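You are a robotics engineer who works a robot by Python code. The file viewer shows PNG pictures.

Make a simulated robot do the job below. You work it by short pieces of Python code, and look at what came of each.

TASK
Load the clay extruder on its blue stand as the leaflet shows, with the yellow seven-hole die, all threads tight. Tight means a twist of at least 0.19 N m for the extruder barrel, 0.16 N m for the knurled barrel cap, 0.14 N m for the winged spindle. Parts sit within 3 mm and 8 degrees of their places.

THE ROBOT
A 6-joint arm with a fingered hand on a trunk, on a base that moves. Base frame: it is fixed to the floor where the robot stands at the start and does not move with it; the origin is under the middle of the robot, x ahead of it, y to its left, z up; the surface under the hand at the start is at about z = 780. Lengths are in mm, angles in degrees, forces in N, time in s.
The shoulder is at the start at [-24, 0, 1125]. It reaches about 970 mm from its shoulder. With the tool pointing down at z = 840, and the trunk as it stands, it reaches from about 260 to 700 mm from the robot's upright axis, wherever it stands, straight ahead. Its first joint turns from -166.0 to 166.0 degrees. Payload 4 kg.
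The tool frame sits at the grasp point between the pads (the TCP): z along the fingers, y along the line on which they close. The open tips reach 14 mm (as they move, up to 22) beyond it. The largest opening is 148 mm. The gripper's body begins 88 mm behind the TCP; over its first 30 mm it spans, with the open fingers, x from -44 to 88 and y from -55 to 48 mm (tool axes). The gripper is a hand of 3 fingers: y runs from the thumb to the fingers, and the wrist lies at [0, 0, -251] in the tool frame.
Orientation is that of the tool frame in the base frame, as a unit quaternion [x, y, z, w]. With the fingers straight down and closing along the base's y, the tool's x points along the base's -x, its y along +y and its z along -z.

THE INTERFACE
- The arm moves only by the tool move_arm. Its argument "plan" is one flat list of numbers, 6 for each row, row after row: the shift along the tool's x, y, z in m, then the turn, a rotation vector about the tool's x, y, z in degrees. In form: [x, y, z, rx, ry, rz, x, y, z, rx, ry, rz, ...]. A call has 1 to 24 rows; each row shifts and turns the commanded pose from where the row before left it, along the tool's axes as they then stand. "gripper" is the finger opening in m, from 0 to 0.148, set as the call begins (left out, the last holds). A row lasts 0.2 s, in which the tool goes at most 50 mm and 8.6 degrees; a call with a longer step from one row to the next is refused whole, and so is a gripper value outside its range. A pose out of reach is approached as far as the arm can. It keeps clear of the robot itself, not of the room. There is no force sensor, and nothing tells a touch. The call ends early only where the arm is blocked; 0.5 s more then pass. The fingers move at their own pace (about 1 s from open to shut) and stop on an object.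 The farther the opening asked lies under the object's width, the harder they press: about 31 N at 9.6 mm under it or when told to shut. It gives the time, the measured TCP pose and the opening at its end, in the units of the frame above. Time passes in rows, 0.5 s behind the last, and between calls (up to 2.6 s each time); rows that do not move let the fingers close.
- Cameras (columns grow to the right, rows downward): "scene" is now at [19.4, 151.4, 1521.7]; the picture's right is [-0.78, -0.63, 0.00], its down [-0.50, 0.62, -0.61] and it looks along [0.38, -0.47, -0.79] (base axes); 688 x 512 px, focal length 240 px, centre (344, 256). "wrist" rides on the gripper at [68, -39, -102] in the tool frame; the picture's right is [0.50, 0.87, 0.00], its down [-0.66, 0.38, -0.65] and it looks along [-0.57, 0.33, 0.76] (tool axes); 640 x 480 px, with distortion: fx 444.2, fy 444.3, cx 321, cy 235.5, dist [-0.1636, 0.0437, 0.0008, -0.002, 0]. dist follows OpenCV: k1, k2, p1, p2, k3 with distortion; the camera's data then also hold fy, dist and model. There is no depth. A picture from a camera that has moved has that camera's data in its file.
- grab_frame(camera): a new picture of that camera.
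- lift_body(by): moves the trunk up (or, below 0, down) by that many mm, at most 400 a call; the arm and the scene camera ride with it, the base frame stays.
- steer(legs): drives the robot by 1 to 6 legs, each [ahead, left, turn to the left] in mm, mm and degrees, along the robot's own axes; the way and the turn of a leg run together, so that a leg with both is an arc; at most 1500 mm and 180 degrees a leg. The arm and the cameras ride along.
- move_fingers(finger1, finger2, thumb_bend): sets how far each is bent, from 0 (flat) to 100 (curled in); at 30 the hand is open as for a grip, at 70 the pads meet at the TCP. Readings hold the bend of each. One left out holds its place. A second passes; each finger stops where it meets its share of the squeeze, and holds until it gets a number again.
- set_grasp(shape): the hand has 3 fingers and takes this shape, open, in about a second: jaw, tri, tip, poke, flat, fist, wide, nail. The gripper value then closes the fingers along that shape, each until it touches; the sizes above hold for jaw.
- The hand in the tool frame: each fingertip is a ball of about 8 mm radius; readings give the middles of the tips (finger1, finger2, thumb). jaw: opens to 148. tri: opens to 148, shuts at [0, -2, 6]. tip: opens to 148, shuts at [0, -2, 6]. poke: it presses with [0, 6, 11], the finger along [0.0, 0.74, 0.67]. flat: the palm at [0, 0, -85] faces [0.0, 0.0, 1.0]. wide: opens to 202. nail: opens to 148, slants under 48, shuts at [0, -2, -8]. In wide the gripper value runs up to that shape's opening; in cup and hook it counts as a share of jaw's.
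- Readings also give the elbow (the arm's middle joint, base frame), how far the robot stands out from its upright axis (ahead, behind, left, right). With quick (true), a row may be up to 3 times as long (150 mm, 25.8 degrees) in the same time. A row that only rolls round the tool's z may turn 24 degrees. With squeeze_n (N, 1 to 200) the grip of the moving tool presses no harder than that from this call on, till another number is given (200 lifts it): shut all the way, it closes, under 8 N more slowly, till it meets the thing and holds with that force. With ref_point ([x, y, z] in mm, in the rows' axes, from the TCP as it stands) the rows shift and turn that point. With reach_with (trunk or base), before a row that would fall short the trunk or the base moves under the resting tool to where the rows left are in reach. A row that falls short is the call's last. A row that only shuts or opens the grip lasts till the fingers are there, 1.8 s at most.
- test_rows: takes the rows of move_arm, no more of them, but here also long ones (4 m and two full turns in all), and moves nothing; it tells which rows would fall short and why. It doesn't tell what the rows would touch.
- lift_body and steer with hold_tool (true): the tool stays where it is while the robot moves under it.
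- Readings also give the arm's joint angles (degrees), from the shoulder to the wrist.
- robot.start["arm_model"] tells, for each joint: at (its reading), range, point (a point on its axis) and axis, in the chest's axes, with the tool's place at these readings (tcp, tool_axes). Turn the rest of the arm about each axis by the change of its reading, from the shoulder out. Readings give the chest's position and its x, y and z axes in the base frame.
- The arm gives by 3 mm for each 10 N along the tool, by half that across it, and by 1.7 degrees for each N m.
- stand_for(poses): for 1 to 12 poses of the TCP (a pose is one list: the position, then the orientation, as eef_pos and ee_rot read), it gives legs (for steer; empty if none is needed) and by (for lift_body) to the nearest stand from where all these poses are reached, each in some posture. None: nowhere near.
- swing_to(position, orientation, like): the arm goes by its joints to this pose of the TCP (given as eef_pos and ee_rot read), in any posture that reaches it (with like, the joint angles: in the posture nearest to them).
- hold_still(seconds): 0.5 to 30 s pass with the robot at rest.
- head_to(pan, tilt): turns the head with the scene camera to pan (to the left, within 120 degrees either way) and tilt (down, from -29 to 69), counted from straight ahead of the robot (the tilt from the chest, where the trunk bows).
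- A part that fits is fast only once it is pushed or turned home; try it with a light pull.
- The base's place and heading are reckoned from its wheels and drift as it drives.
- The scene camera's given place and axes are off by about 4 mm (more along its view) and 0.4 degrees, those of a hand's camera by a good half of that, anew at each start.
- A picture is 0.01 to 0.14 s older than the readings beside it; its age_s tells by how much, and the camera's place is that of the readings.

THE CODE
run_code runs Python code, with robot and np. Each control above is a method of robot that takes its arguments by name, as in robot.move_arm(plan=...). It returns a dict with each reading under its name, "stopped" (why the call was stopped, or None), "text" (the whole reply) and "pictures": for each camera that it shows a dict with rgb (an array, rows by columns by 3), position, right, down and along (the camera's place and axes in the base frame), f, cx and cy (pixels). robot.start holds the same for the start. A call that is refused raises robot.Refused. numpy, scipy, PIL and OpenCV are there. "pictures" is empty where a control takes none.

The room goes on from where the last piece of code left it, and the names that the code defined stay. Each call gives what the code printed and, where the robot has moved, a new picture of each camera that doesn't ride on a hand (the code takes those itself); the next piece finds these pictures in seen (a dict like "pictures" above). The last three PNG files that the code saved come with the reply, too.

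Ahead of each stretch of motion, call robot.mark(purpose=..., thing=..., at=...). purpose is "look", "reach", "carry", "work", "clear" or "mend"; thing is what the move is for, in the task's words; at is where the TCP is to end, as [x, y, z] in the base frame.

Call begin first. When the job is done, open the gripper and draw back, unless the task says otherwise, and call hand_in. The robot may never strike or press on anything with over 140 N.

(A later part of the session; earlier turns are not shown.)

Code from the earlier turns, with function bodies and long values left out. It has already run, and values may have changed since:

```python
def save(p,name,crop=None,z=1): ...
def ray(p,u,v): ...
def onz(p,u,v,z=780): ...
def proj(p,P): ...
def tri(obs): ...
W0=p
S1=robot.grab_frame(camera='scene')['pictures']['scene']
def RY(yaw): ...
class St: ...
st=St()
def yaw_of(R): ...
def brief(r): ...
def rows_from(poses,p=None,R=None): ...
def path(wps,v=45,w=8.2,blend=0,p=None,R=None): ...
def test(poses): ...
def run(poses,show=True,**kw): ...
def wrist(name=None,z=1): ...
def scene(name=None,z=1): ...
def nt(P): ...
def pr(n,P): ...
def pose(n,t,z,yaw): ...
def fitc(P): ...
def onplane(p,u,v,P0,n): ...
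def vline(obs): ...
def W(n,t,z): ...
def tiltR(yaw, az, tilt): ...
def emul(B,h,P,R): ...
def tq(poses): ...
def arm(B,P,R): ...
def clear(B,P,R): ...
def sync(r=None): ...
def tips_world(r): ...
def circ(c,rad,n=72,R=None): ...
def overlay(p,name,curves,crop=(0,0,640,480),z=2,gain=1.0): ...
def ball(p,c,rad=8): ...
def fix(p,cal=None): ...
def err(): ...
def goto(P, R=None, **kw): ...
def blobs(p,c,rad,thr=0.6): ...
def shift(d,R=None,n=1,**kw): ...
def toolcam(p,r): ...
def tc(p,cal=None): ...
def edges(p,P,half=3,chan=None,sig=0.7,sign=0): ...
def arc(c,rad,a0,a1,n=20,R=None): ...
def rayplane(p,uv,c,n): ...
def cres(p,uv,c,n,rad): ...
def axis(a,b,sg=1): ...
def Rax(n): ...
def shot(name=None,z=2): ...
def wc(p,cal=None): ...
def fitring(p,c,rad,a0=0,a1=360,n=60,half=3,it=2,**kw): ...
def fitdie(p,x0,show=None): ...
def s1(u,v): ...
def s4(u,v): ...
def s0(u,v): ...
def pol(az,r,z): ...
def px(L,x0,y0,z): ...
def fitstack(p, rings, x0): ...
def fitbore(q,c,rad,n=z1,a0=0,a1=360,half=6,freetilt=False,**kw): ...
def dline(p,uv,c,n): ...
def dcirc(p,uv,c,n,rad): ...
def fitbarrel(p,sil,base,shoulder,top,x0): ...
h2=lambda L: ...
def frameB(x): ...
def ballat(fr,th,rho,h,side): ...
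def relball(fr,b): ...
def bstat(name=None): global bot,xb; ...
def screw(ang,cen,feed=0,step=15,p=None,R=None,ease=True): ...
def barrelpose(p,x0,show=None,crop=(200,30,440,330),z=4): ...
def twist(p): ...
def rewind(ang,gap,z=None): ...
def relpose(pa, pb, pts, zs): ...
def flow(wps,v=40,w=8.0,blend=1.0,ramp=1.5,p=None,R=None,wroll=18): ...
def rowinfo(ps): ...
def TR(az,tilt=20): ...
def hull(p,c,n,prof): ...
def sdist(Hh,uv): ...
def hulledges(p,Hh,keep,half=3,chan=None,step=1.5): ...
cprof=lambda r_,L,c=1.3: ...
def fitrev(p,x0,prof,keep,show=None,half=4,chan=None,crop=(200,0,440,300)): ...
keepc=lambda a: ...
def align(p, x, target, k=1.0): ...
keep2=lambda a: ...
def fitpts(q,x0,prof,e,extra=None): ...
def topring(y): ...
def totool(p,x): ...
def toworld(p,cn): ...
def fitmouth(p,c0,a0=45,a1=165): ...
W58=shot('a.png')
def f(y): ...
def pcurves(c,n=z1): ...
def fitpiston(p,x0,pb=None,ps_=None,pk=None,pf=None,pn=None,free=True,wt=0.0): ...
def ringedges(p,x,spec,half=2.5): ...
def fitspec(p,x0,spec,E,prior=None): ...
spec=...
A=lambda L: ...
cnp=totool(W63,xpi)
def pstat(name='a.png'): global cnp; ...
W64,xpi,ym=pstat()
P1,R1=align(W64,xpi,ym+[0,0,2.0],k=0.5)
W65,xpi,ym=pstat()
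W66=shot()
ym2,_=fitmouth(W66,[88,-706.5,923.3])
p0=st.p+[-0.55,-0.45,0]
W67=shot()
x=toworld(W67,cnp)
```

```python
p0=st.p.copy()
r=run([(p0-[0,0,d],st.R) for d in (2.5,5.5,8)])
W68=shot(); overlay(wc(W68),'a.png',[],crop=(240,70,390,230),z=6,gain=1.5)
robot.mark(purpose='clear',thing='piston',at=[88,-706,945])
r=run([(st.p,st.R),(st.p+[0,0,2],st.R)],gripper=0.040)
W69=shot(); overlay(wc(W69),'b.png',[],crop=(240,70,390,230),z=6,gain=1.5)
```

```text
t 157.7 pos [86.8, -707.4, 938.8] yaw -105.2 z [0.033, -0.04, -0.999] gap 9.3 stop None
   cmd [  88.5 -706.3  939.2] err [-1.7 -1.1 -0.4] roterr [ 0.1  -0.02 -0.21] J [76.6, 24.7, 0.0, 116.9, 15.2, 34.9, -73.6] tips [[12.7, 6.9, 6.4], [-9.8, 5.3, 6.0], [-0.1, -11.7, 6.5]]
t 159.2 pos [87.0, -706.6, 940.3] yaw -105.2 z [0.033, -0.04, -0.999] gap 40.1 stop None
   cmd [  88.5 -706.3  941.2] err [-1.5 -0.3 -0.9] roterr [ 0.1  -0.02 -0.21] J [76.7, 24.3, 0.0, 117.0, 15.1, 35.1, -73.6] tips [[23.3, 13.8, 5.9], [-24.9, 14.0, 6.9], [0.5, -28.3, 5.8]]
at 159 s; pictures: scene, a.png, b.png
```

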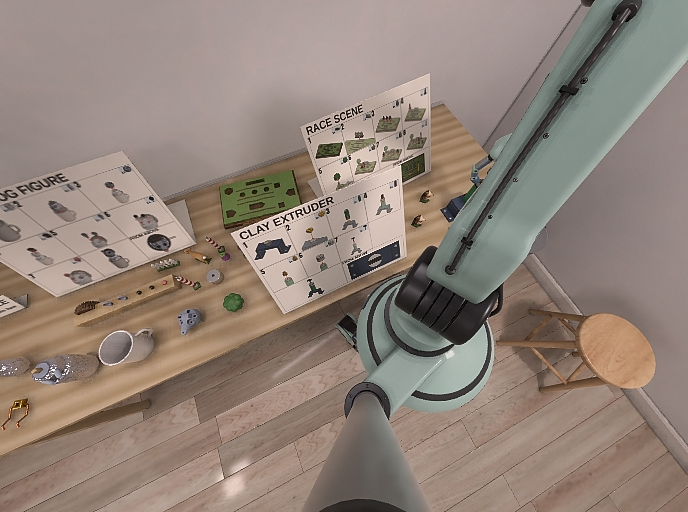

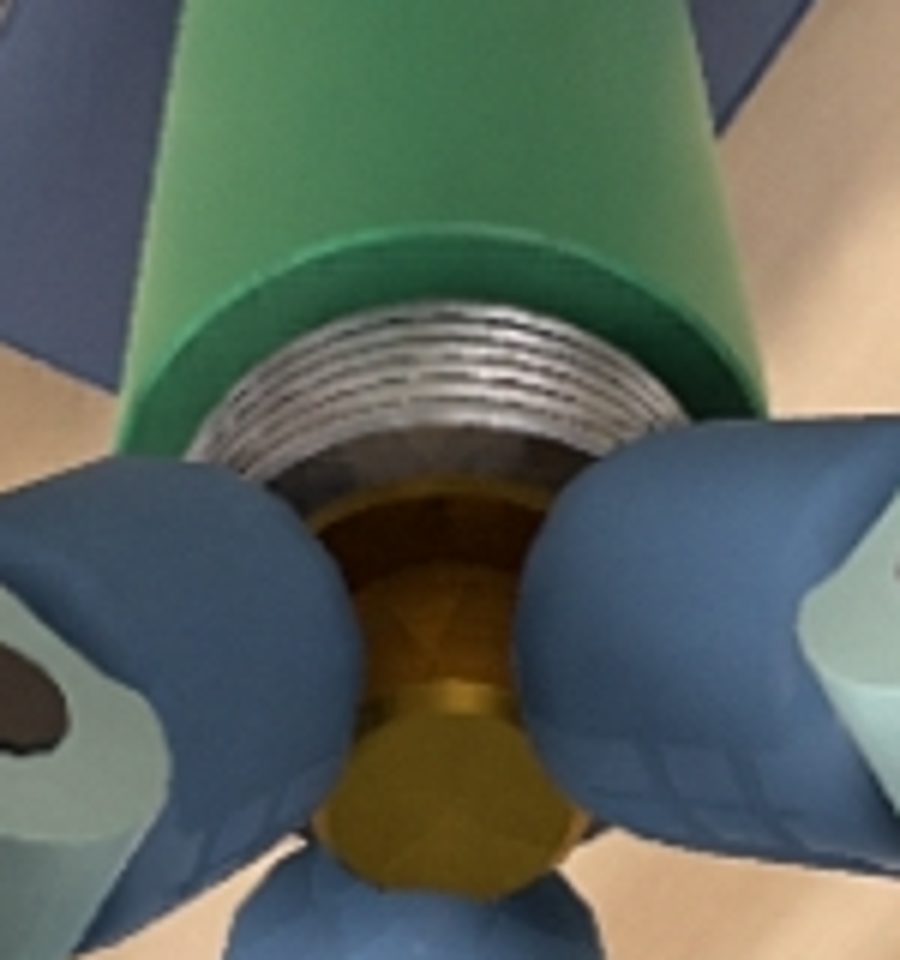

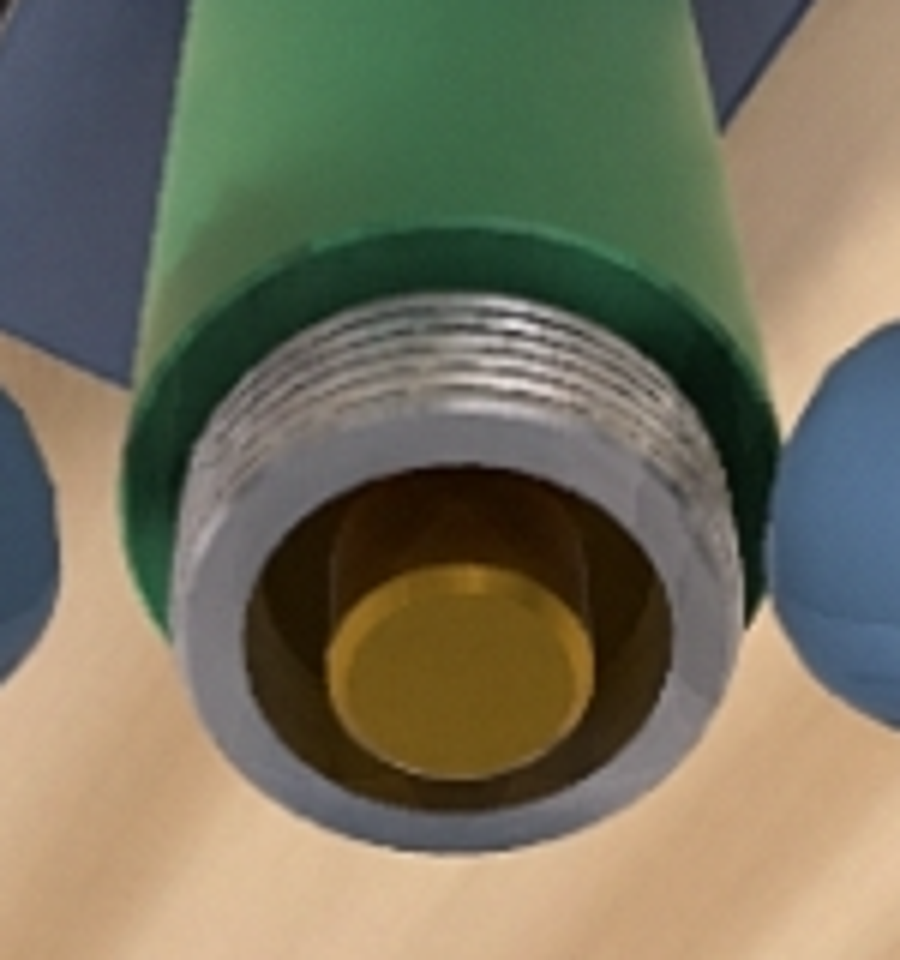

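```python
s=scene('S70.png',z=2)
p=shot('W70.png')
print(s['position'],s['right'],s['down'],s['along'])
print(st.last['text'])
import os; print([f for f in os.listdir('.') if f.endswith('.png')][:300])
```

```text
[   9.7  -98.8 1502.9] [-0.64 -0.76  0.  ] [-0.71  0.6  -0.36] [ 0.28 -0.23 -0.93]
time: 159.2
eef_pos: [87.0, -706.6, 940.3]
ee_rot: [0.794, 0.607, 0.001, 0.026]
finger_gap: 40.1
shape: jaw
bend: [59.0, 59.0, 59.0]
fingertips: [[23.3, 13.8, 5.9], [-24.9, 14.0, 6.9], [0.5, -28.3, 5.8]]
joint angles: [76.7, 24.3, 0.0, 117.0, 15.1, 35.1, -73.6]
elbow: [54.9, -454.7, 1441.9]
joints allow a turn about the tool's z of: [240.0, -100.0]
trunk travel left (down, up): [-275.0, 42.0]
robot x, y, heading: [-6.8, -271.7, -0.1]
stands out: [260.0, 278.0, 340.0, 499.0]
chest position: [-60.4, -272.3, 1129.4]
chest axes: [[0.9912, -0.0026, -0.1322], [0.0026, 1.0, -0.0001], [0.1322, -0.0002, 0.9912]]
head pan, tilt: [-40.0, 68.8]
['s3.png', 's0.png', 'w2.png', 'a.png', 'c.png', 'w4.png', 's1.png', 'W70.png', 'w0.png', 'w3.png', 'S70.png', 'w1.png', 'b.png']
at 159 s; pictures: S70.png, W70.png
```

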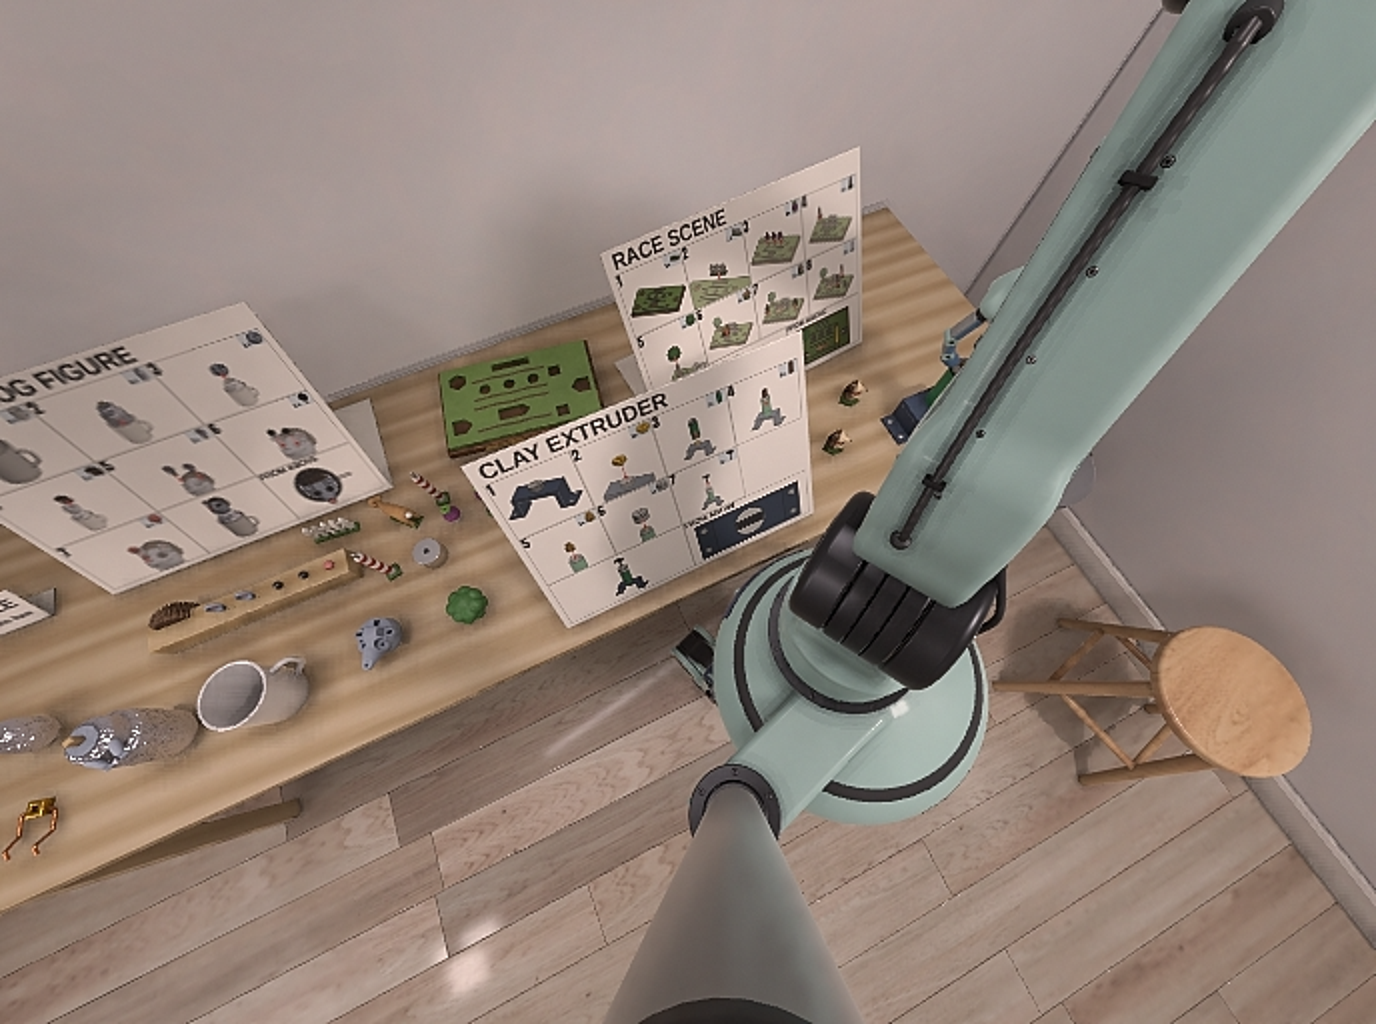

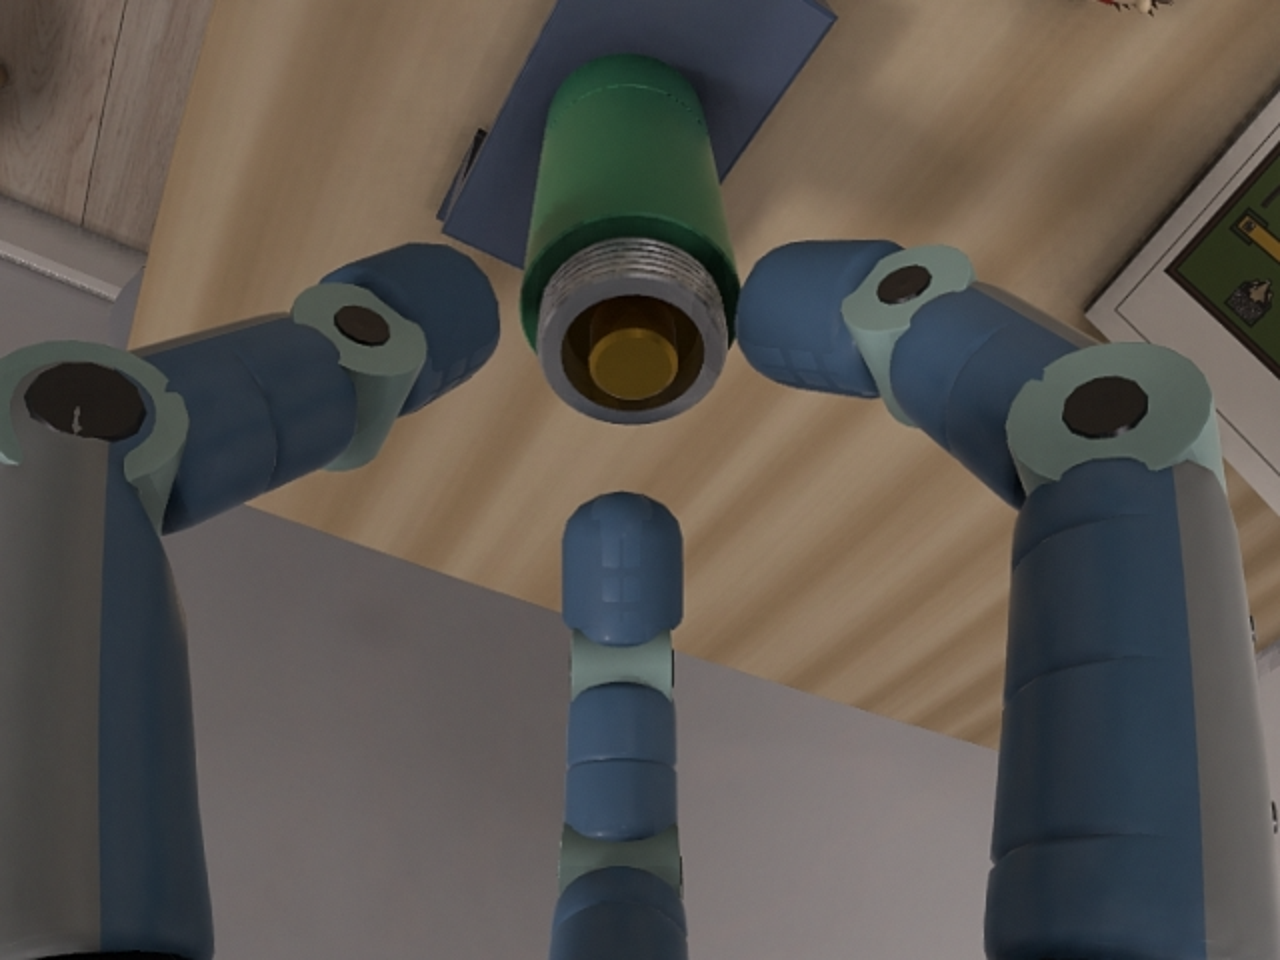

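```python
save(s,'a.png',crop=(225,160,415,320),z=7)
save(s,'b.png',crop=(140,215,300,340),z=8)
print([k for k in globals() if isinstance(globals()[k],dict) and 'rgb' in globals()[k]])
```

```text
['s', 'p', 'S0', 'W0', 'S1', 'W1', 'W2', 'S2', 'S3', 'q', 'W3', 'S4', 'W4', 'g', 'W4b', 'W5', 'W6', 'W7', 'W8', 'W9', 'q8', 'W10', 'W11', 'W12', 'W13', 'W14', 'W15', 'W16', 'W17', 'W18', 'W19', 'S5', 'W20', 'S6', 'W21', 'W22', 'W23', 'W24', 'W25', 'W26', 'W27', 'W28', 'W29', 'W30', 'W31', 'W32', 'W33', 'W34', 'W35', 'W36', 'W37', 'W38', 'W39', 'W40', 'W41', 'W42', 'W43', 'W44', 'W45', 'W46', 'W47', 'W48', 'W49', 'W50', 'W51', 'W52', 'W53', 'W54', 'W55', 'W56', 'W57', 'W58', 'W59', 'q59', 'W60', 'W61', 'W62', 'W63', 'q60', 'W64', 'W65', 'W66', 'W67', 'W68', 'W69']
at 159 s; pictures: a.png, b.png
```

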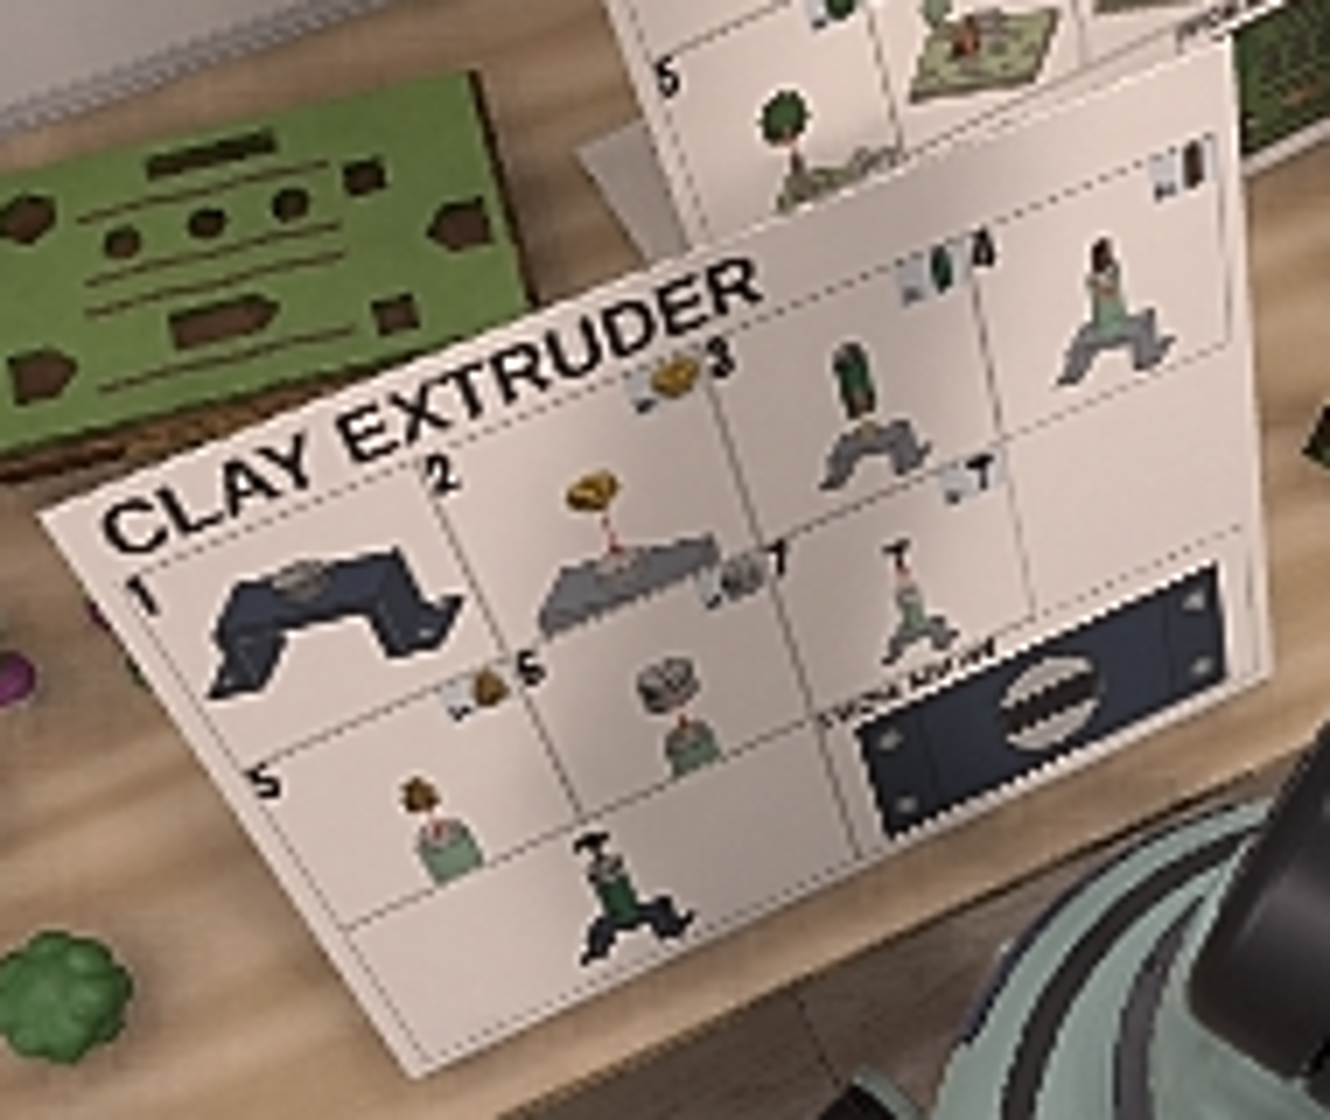

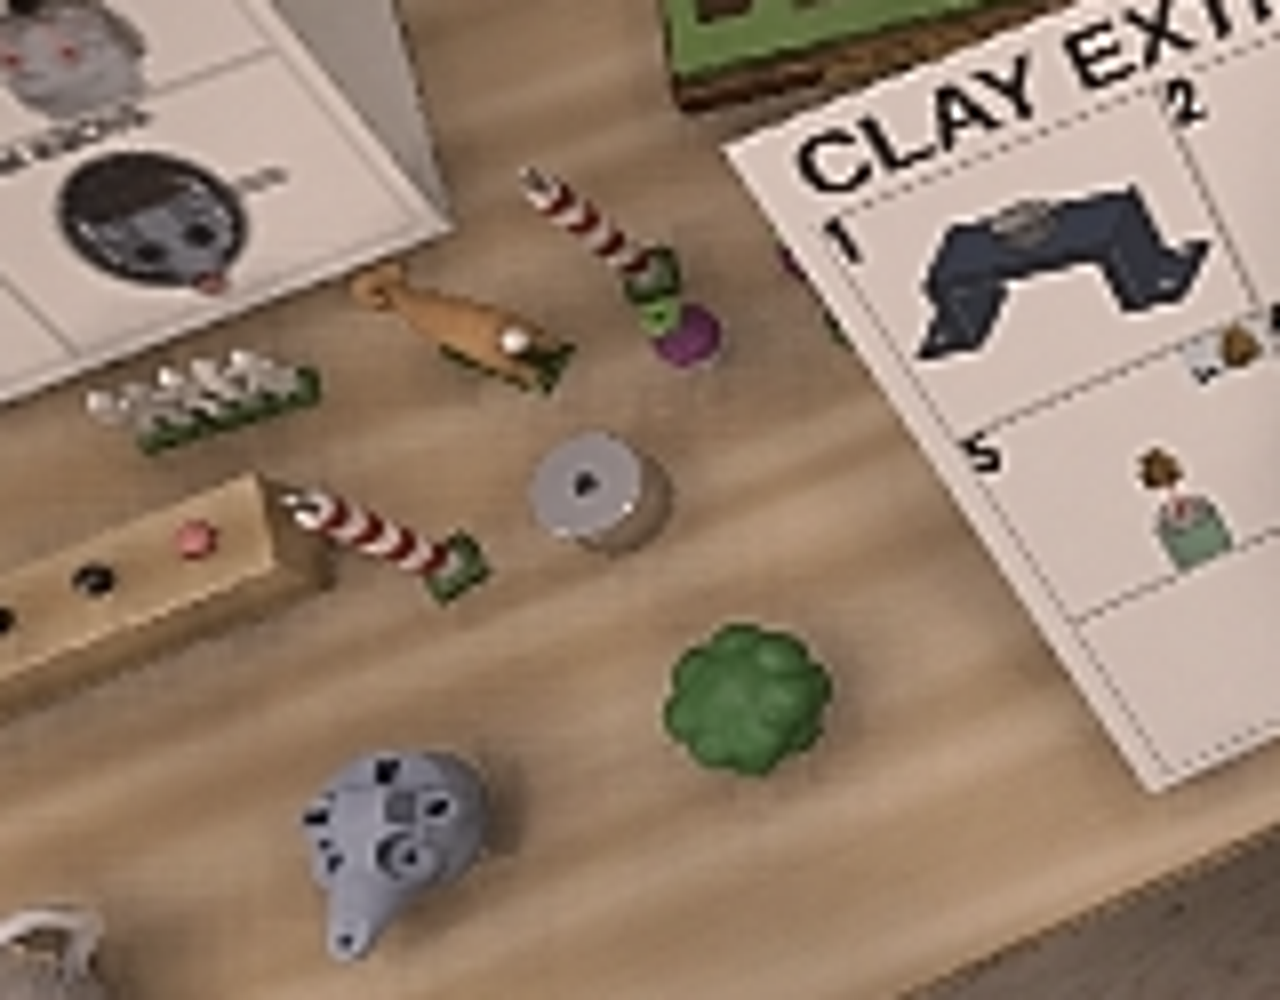

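```python
capc=np.array([424,69,804.])
for k in sorted([k for k in globals() if k[0] in 'WS' and k[1:2].isdigit() and isinstance(globals()[k],dict)],key=lambda k:(k[0],int(''.join(c for c in k[1:] if c.isdigit())))):
    q=globals()[k]
    d=(capc-np.array(q['position']))
    if d@np.array(q['along'])>0:
        x=d@np.array(q['right'])/(d@np.array(q['along'])); y=d@np.array(q['down'])/(d@np.array(q['along']))
        uv=proj(q,capc)[0]
        if abs(x)<1.5 and abs(y)<1.1 and 0<uv[0]<q['rgb'].shape[1] and 0<uv[1]<q['rgb'].shape[0]: print(k,np.round(uv),np.round(np.linalg.norm(d)),np.round(q['position']))
```

```text
S0 [261. 313.] 828.0 [  19.  151. 1522.]
S1 [362. 329.] 827.0 [  53.  196. 1532.]
S2 [362. 329.] 827.0 [  53.  196. 1532.]
S3 [289. 225.] 816.0 [  15.  174. 1503.]
S4 [214. 275.] 830.0 [  10.  -98. 1503.]
S5 [214. 275.] 830.0 [   9.  -99. 1503.]
S6 [214. 275.] 830.0 [  10.  -99. 1503.]
W0 [507. 363.] 687.0 [  94. -428. 1144.]
W58 [591. 176.] 263.0 [ 250.   95. 1000.]
at 159 s; pictures: none, as the robot has not moved
```

```python
save(W0,'a.png',crop=(420,280,600,440),z=6)
save(W58,'b.png',crop=(440,60,640,360),z=4)
save(S1,'c.png',crop=(310,270,420,380),z=9)
```

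```text
at 159 s; pictures: a.png, b.png, c.png
```

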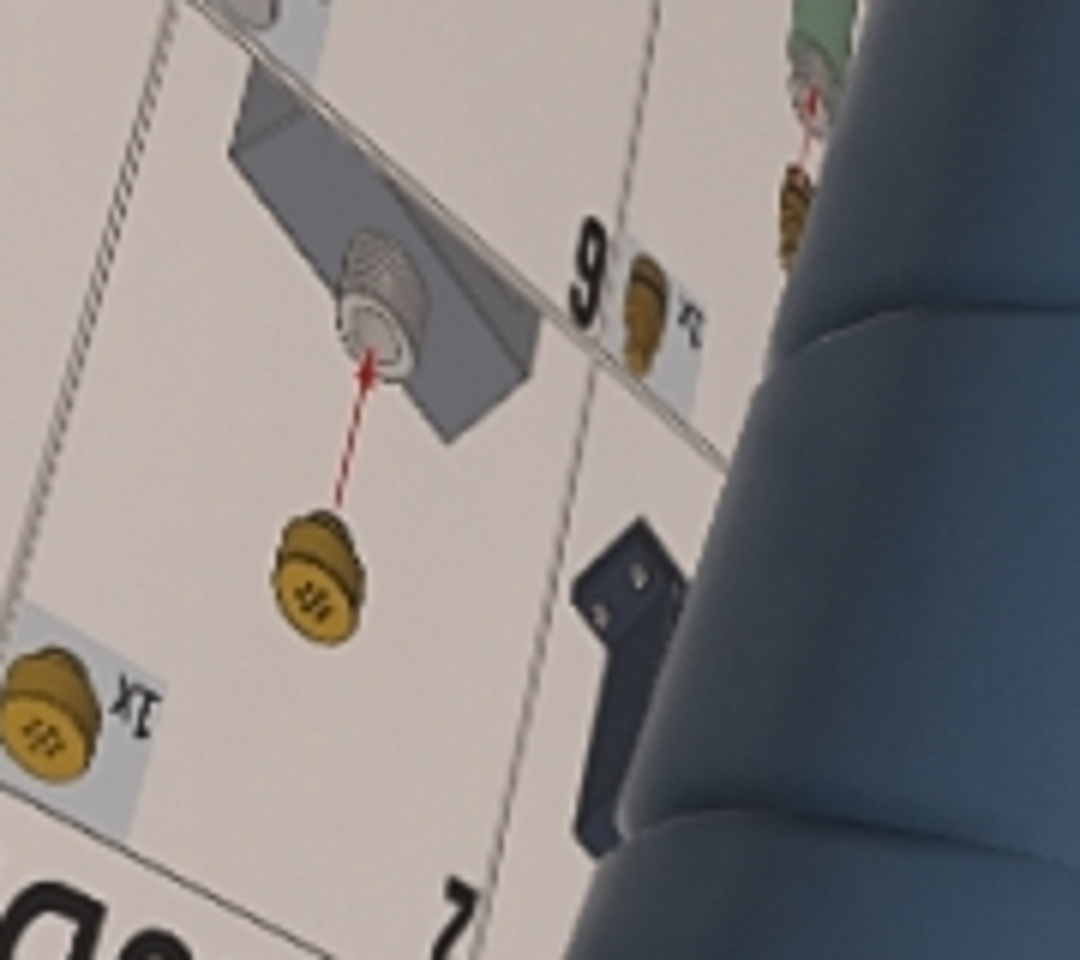

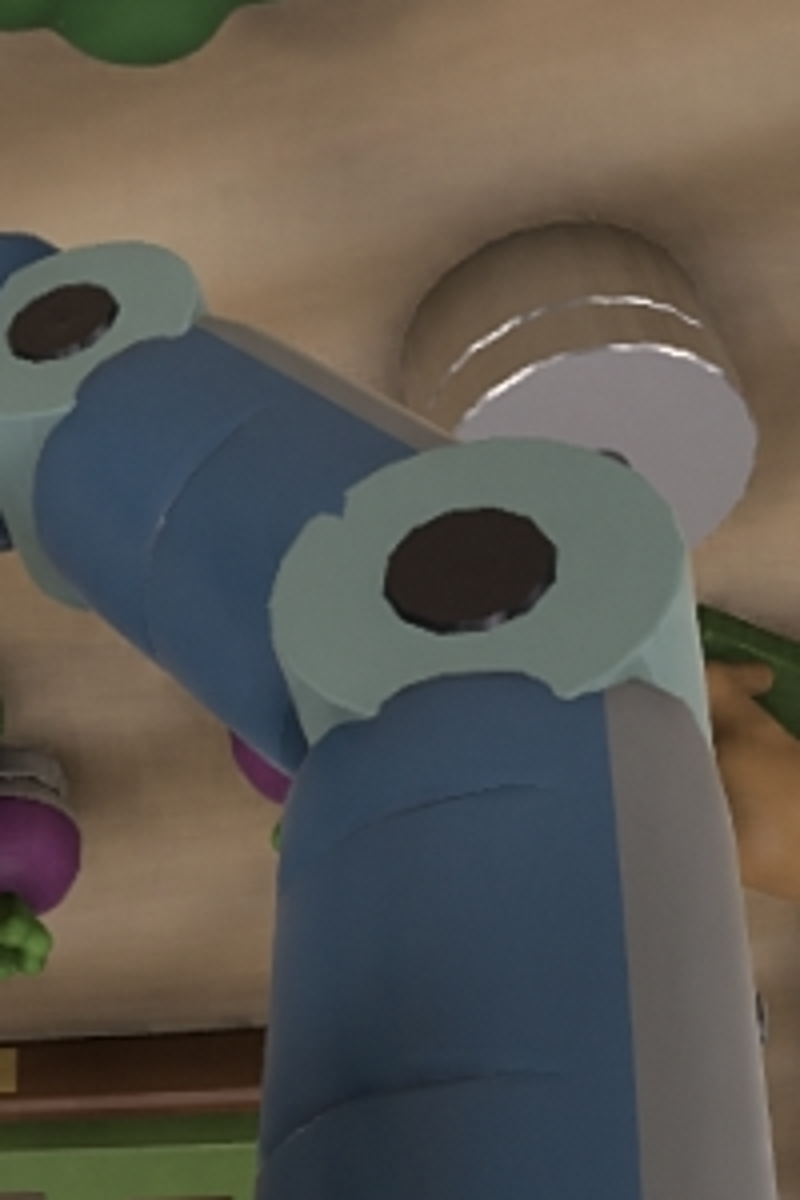

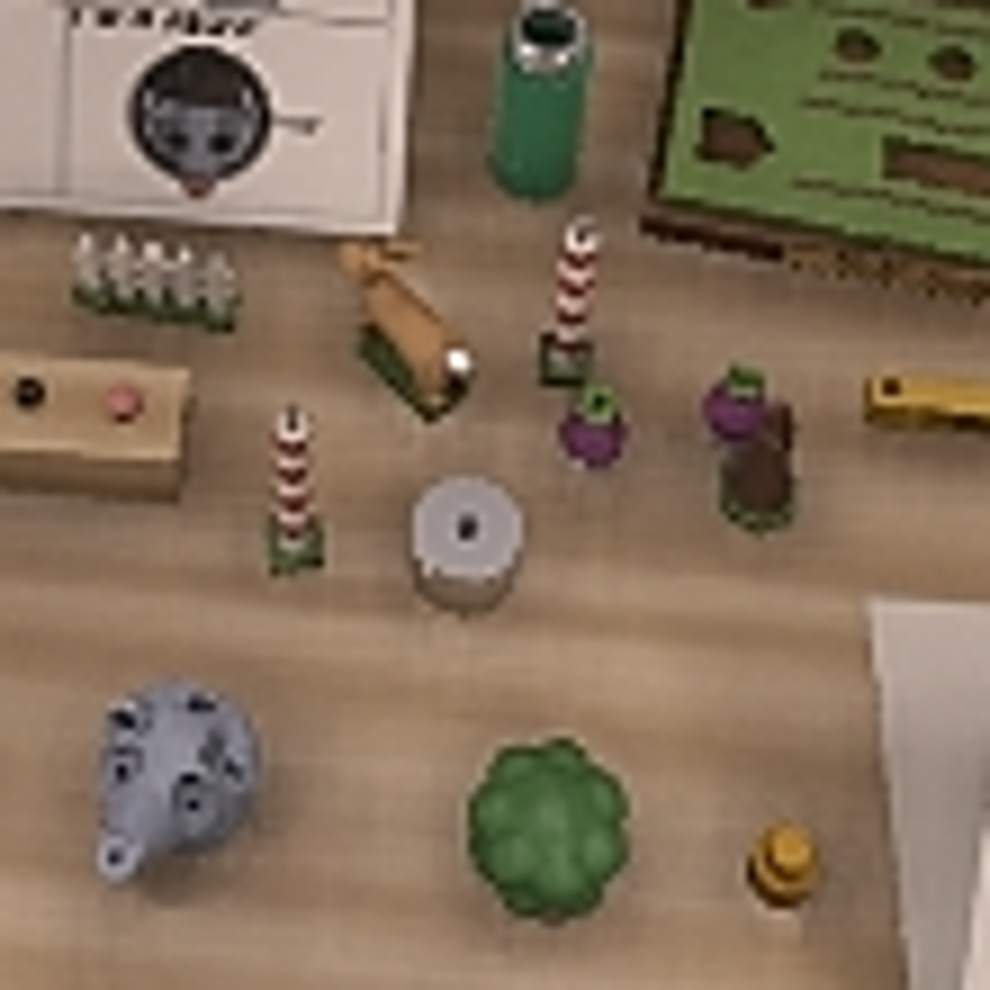

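```python
def Z(x0,y0,z,u,v): return x0+u/z-0.5,y0+v/z-0.5
for nm,a,b in [('tail',(458,360),(515,340)),('head',(362,258),(372,290)),('pole2',(293,418),(305,505)),('cap',(467,528),(587,485)),('turnip',(600,400),(660,318)),('ear',(415,250),(395,272))]:
    X,e=tri([(S1,*Z(310,270,9,*a)),(s,*Z(140,215,8,*b))]); print(nm,np.round(X,1),e,'rel',np.round(X[:2]-[426.6,71.1]),np.round(np.degrees(np.arctan2(X[1]-71.1,X[0]-426.6))))
q=wc(W58)
top=[Z(440,60,4,*u) for u in [(462,425),(500,385),(560,355),(625,345),(690,355),(740,395),(757,440),(745,490),(700,540)]]
bot=[Z(440,60,4,*u) for u in [(403,350),(425,295),(480,250),(560,222),(620,228)]]
mid=[Z(440,60,4,*u) for u in [(450,378),(500,330),(560,305),(620,298),(700,323)]]
for z in (800,804,808):
    print(z,fitc([onz(q,*u,z=z) for u in top]))
print('bot',fitc([onz(q,*u,z=781) for u in bot]))
for z in (792,795,798): print('mid',z,fitc([onz(q,*u,z=z) for u in mid]))
```

```text
tail [490.1  60.9 815. ] [array([0. , 0.4]), array([-0.3, -0.4])] rel [ 63. -10.] -9.0
head [534.9  89.9 827. ] [array([0. , 0.3]), array([-0.2, -0.3])] rel [108.  19.] 10.0
pole2 [444.3 132.7 869. ] [array([0. , 0.5]), array([-0.3, -0.4])] rel [18. 62.] 74.0
cap [427.2  71.2 803.3] [array([0. , 0.4]), array([-0.2, -0.4])] rel [1. 0.] 6.0
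turnip [460.7  13.  818.6] [array([0. , 0.7]), array([-0.4, -0.6])] rel [ 34. -58.] -60.0
ear [517.5  73.2 851.7] [array([0. , 0.5]), array([-0.3, -0.5])] rel [91.  2.] 1.0
800 (array([430.03,  67.62]), np.float64(21.052222604406364), np.float64(0.2571000561251573))
804 (array([426.46,  68.19]), np.float64(20.63063041690932), np.float64(0.2519513657863044))
808 (array([422.89,  68.75]), np.float64(20.20903822942322), np.float64(0.24680267545259227))
bot (array([422.01,  68.6 ]), np.float64(20.30746714468657), np.float64(0.22809610247017886))
mid 792 (array([427.98,  68.3 ]), np.float64(20.753323548847163), np.float64(0.11202625915766973))
mid 795 (array([425.44,  68.7 ]), np.float64(20.453622369031233), np.float64(0.1104084748037053))
mid 798 (array([422.89,  69.1 ]), np.float64(20.1539211891999), np.float64(0.10879069045450152))
at 159 s; pictures: none, as the robot has not moved
```

```python
capc=np.array([422.8,68.8,808.])
wps=[([89,-704,990],RY(-105),25),(pol(-66,465,1070),RY(-96)),(pol(-42,480,1105),RY(-75)),(pol(-10,490,1105),RY(-47)),(pol(22,525,1100),RY(-20)),([415,60,1020],RY(-8)),([capc[0],capc[1],920],RY(-8),38),([capc[0],capc[1],845],RY(-8),22)]
ps=flow(wps,v=46,w=8.0,wroll=8.0,ramp=2)
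print(rowinfo(ps)); r=test(ps)
```

```text
(33, array([ 6., 18., 28., 37., 43., 41., 44., 45., 45., 43., 44., 45., 45.,
       45., 45., 44., 44., 45., 45., 45., 45., 43., 43., 45., 44., 37.,
       35., 36., 29., 23., 21., 16.,  5.]), array([ 0. ,  0. ,  0. , -3.7, -3.8, -4.3, -4.7, -4.7, -4.7, -4.7, -4.7,
       -4.7, -4.7, -4.7, -4.7, -4.6, -4.3, -4.3, -4.3, -4.3, -4.3, -4.3,
       -3.4, -3.3, -3.3, -2.6,  0. ,  0. ,  0. ,  0. ,  0. ,  0. ,  0. ]), array([0.4, 1.1, 1.5, 0. , 0. , 0. , 0. , 0. , 0. , 0. , 0. , 0. , 0. ,
       0. , 0. , 0. , 0. , 0. , 0. , 0. , 0. , 0. , 0. , 0. , 0. , 0. ,
       0. , 0. , 0. , 0. , 0. , 0. , 0. ]))
every row is in reach
fingertips at the last pose, as now bent (base frame): [[399.0, 85.0, 839.0], [447.0, 79.0, 839.0], [417.0, 40.0, 839.0]]
at 159 s; pictures: scene
```

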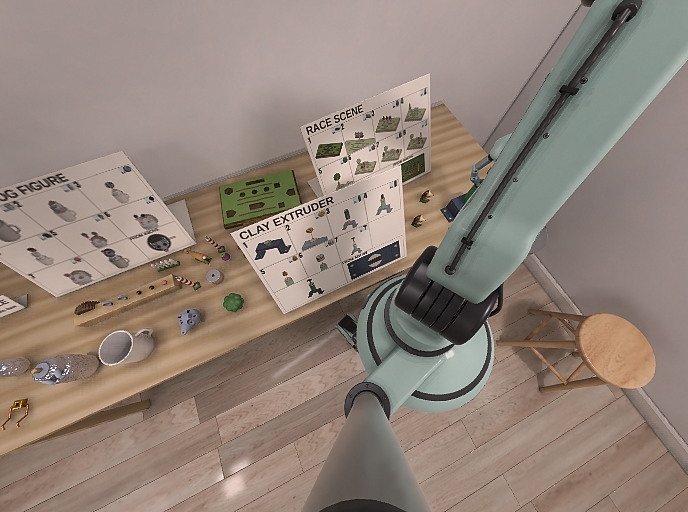

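```python
wps=[([89,-704,990],RY(-105),28),(pol(-66,465,1070),RY(-96)),(pol(-42,480,1105),RY(-75)),(pol(-10,490,1105),RY(-47)),(pol(22,525,1095),RY(-20)),([421,66,1000],RY(-8))]
ps=flow(wps,v=48,w=8.0,wroll=8.0,ramp=1.5)
print(rowinfo(ps))
robot.mark(purpose='reach',thing='knurled barrel cap',at=[422.8,68.8,801])
r=run(ps,gripper=0.056,squeeze_n=15)
W71=shot('W71.png')
```

```text
(25, array([ 9., 29., 36., 45., 44., 45., 47., 47., 46., 46., 47., 47., 47.,
       47., 46., 46., 47., 47., 47., 47., 45., 46., 47., 47., 16.]), array([ 0. ,  0. , -2.2, -4. , -4.3, -4.9, -4.9, -4.9, -4.9, -4.9, -4.9,
       -4.9, -4.9, -4.9, -4.8, -4.5, -4.5, -4.5, -4.5, -4.5, -4. , -3.2,
       -3.2, -3.2, -1.1]), array([0.6, 1.7, 0.8, 0. , 0. , 0. , 0. , 0. , 0. , 0. , 0. , 0. , 0. ,
       0. , 0. , 0. , 0. , 0. , 0. , 0. , 0. , 0. , 0. , 0. , 0. ]))
t 165.3 pos [417.3, 66.0, 1001.2] yaw -8.0 z [-0.0, -0.002, -1.0] gap 56.0 stop None
   cmd [ 421.   66. 1000.] err [-3.7  0.   1.2] roterr [-0.11  0.01 -0.02] J [-38.6, 30.0, 0.0, 86.6, -5.7, 57.6, -40.7] tips [[30.6, 18.0, 5.7], [-31.1, 19.0, 6.4], [0.2, -36.0, 6.3]]
at 165 s; pictures: scene, W71.png
```

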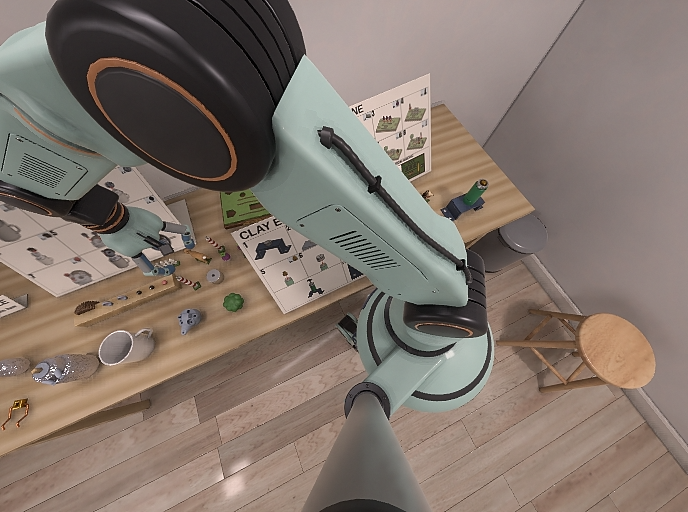

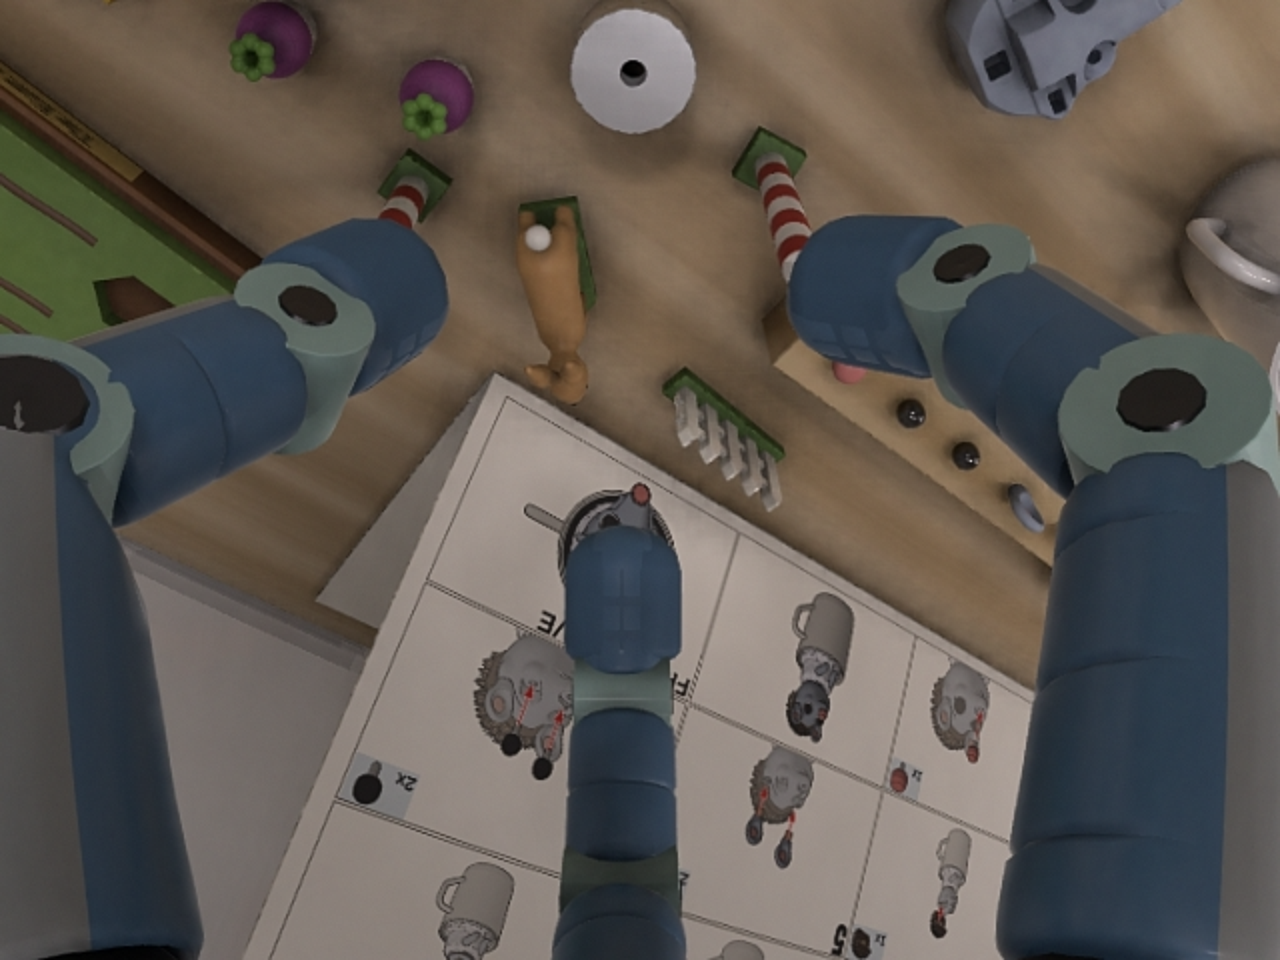

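```python
q=wc(W71)
c0=onz(q,633/2-.5,72/2-.5,808); print(c0)
for z in (804,808):
    c,rad,res,e=fitring(q,onz(q,633/2-.5,72/2-.5,z),20,half=4); print(z,c,rad,res)
c,rad,res,e=fitring(q,c0,20,half=4)
tgt=np.r_[(c[:2]+capc[:2])/2,0]
print(tgt)
ps=flow([([tgt[0]+1,tgt[1],920],RY(-8),36),([tgt[0]+1,tgt[1],838],RY(-8),24)],ramp=2)
print(rowinfo(ps))
if np.linalg.norm(c[:2]-capc[:2])<4:
    r=run(ps); W72=shot('W72.png')
```

```text
[422.68  67.79 808.  ]
804 [424.08  68.38 804.  ] 20.436988165111153 0.09621819233721851
808 [423.01  68.   808.  ] 20.164574541609383 0.09271150475163736
[422.9  68.4   0. ]
(8, array([ 8., 25., 32., 28., 23., 23., 17.,  6.]), array([ 0.,  0., -0.,  0.,  0.,  0.,  0.,  0.]), array([0., 0., 0., 0., 0., 0., 0., 0.]))
t 167.3 pos [424.6, 67.7, 836.6] yaw -8.0 z [-0.0, -0.002, -1.0] gap 56.0 stop None
   cmd [423.9  68.4 838. ] err [ 0.7 -0.7 -1.4] roterr [-0.11  0.01 -0.02] J [-37.0, 45.5, 0.0, 88.5, -7.2, 40.2, -39.9] tips [[30.6, 18.0, 5.7], [-31.1, 19.0, 6.4], [0.2, -36.0, 6.3]]
at 167 s; pictures: scene, W72.png
```

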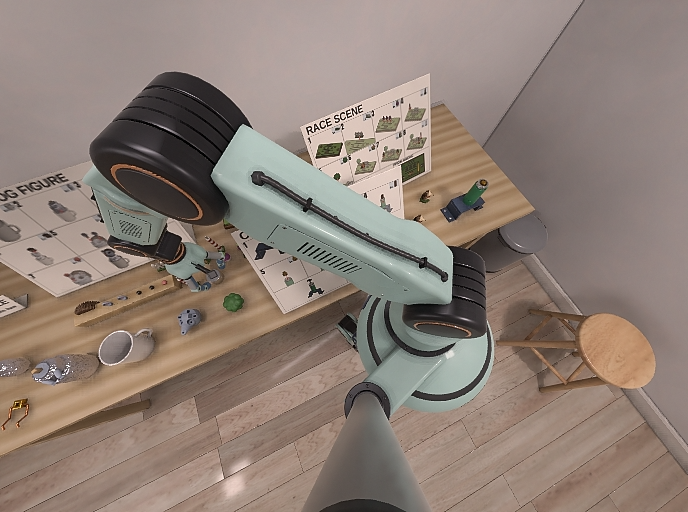

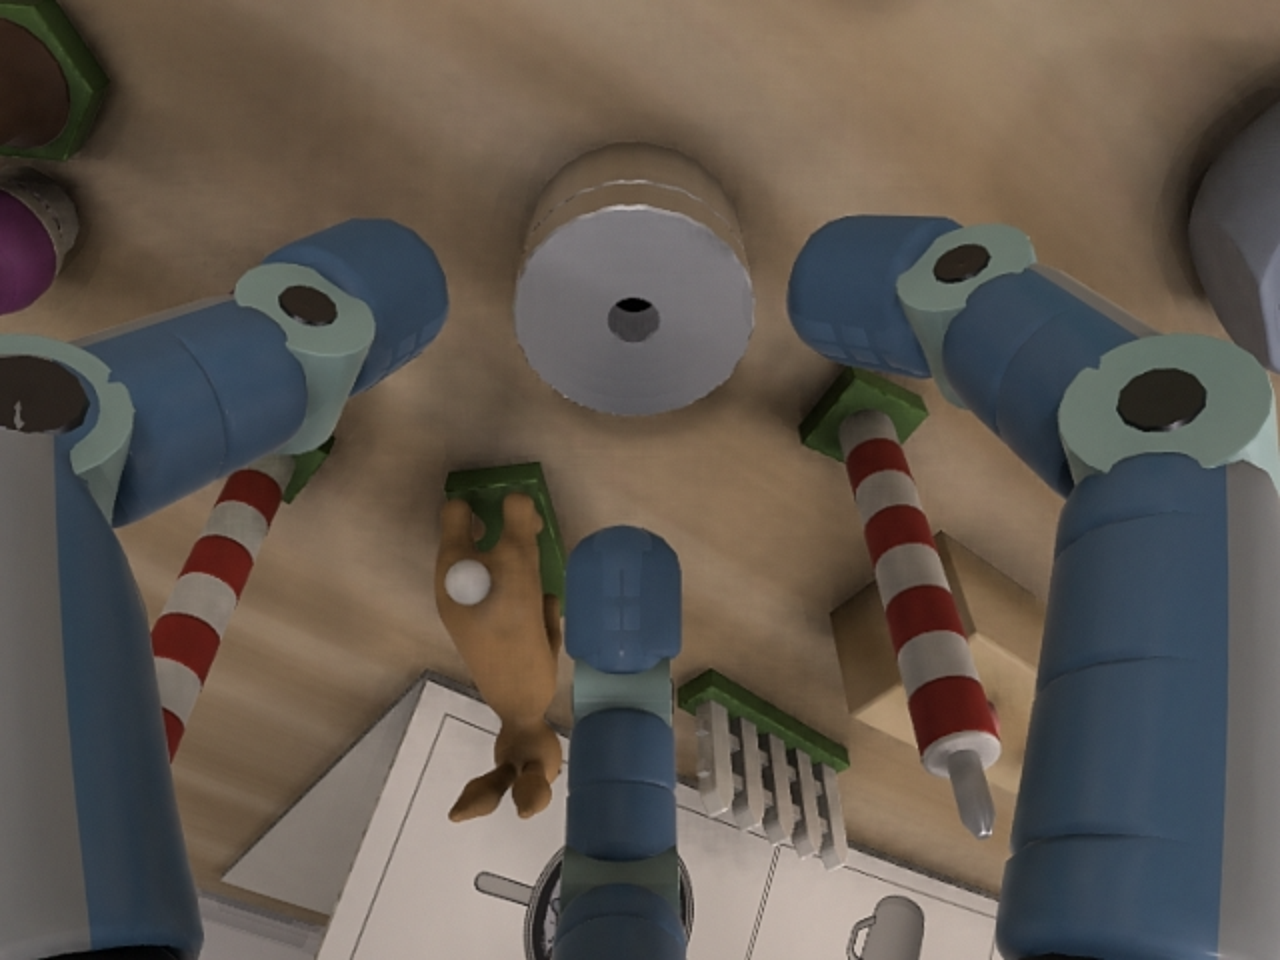

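```python
q1=wc(W71); q2=wc(W72)
X,e=tri([(q1,633/2-.5,73/2-.5),(q2,634/2-.5,320/2-.5)]); print('hole',X,e)
for z in (804,806,808,810):
    a=fitring(q1,onz(q1,633/2-.5,72/2-.5,z),20,half=4); b=fitring(q2,onz(q2,634/2-.5,320/2-.5,z),20,half=4); print(z,a[:3],b[:3])
for z in (870,875,880,885): print('pin',z,onz(q2,985/2,835/2,z),'pole top',onz(q2,961/2,755/2,z))
print('polebase',onz(q2,866/2,425/2,786))
bot=[(u/2-.5,v/2-.5) for u,v in [(545,188),(570,161),(600,147),(635,143),(670,150),(705,172),(728,200)]]
print(fitc([onz(q2,*u,z=781) for u in bot]))
print(fitring(q2,onz(q2,634/2-.5,320/2-.5,807),4.2,half=2)[:3])
print(W72['tcp'])
```

```text
hole [421.42  67.92 813.09] [array([0.8, 0. ]), array([-1.6,  0. ])]
804 (array([424.08,  68.38, 804.  ]), np.float64(20.436988165111153), np.float64(0.09621819233721851)) (array([426.08,  70.3 , 804.  ]), np.float64(21.2545666283009), np.float64(0.11812710919130431))
806 (array([423.54,  68.19, 806.  ]), np.float64(20.30124920090432), np.float64(0.09537710550805834)) (array([424.96,  69.86, 806.  ]), np.float64(20.951106357033044), np.float64(0.11132356610328742))
808 (array([423.01,  68.  , 808.  ]), np.float64(20.164574541609383), np.float64(0.09271150475163736)) (array([423.84,  69.44, 808.  ]), np.float64(20.63471847692924), np.float64(0.12030044107835458))
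810 (array([422.47,  67.81, 810.  ]), np.float64(20.02879667973292), np.float64(0.08490241866727999)) (array([422.72,  69.02, 810.  ]), np.float64(20.321931293525893), np.float64(0.11441225775779351))
pin 870 [460.13 149.55 870.  ] pole top [439.61 128.93 870.  ]
pin 875 [452.18 141.76 875.  ] pole top [433.14 122.62 875.  ]
pin 880 [444.23 133.96 880.  ] pole top [426.68 116.32 880.  ]
pin 885 [436.27 126.16 885.  ] pole top [420.21 110.02 885.  ]
polebase [441.97 131.36 786.  ]
(array([423.1 ,  68.52]), np.float64(19.96520003530044), np.float64(0.19503060769791958))
(array([424.74,  69.67, 807.  ]), np.float64(4.41728416353762), np.float64(0.037446594295620805))
[424.32  67.96 836.98]
at 167 s; pictures: none, as the robot has not moved
```

```python
g=np.array([st.p[0]-1.4,st.p[1]+0.6,802.0])
ps=flow([(g,RY(-8))],v=13,ramp=1.2); print(rowinfo(ps))
r=run(ps)
r=run([(st.p,st.R)]*2,gripper=0.0,squeeze_n=15)
W73=shot('W73.png')
```

```text
(4, array([ 5., 13., 13.,  5.]), array([0., 0., 0., 0.]), array([0., 0., 0., 0.]))
t 168.4 pos [423.3, 69.0, 801.4] yaw -8.0 z [-0.0, -0.002, -1.0] gap 56.0 stop None
   cmd [422.5  69.  802. ] err [ 0.8  0.  -0.6] roterr [-0.11  0.01 -0.02] J [-36.9, 49.4, 0.0, 87.7, -7.7, 37.2, -39.4] tips [[30.6, 18.0, 5.7], [-31.1, 19.0, 6.4], [0.2, -36.0, 6.3]]
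t 170.2 pos [423.3, 69.0, 801.4] yaw -8.0 z [-0.0, -0.002, -1.0] gap 36.6 stop None
   cmd [422.5  69.  802. ] err [ 0.8  0.  -0.6] roterr [-0.11  0.01 -0.02] J [-36.9, 49.4, 0.0, 87.7, -7.7, 37.1, -39.4] tips [[22.5, 13.1, 5.6], [-22.3, 11.5, 6.3], [-0.7, -25.2, 5.4]]
at 170 s; pictures: scene, W73.png
```

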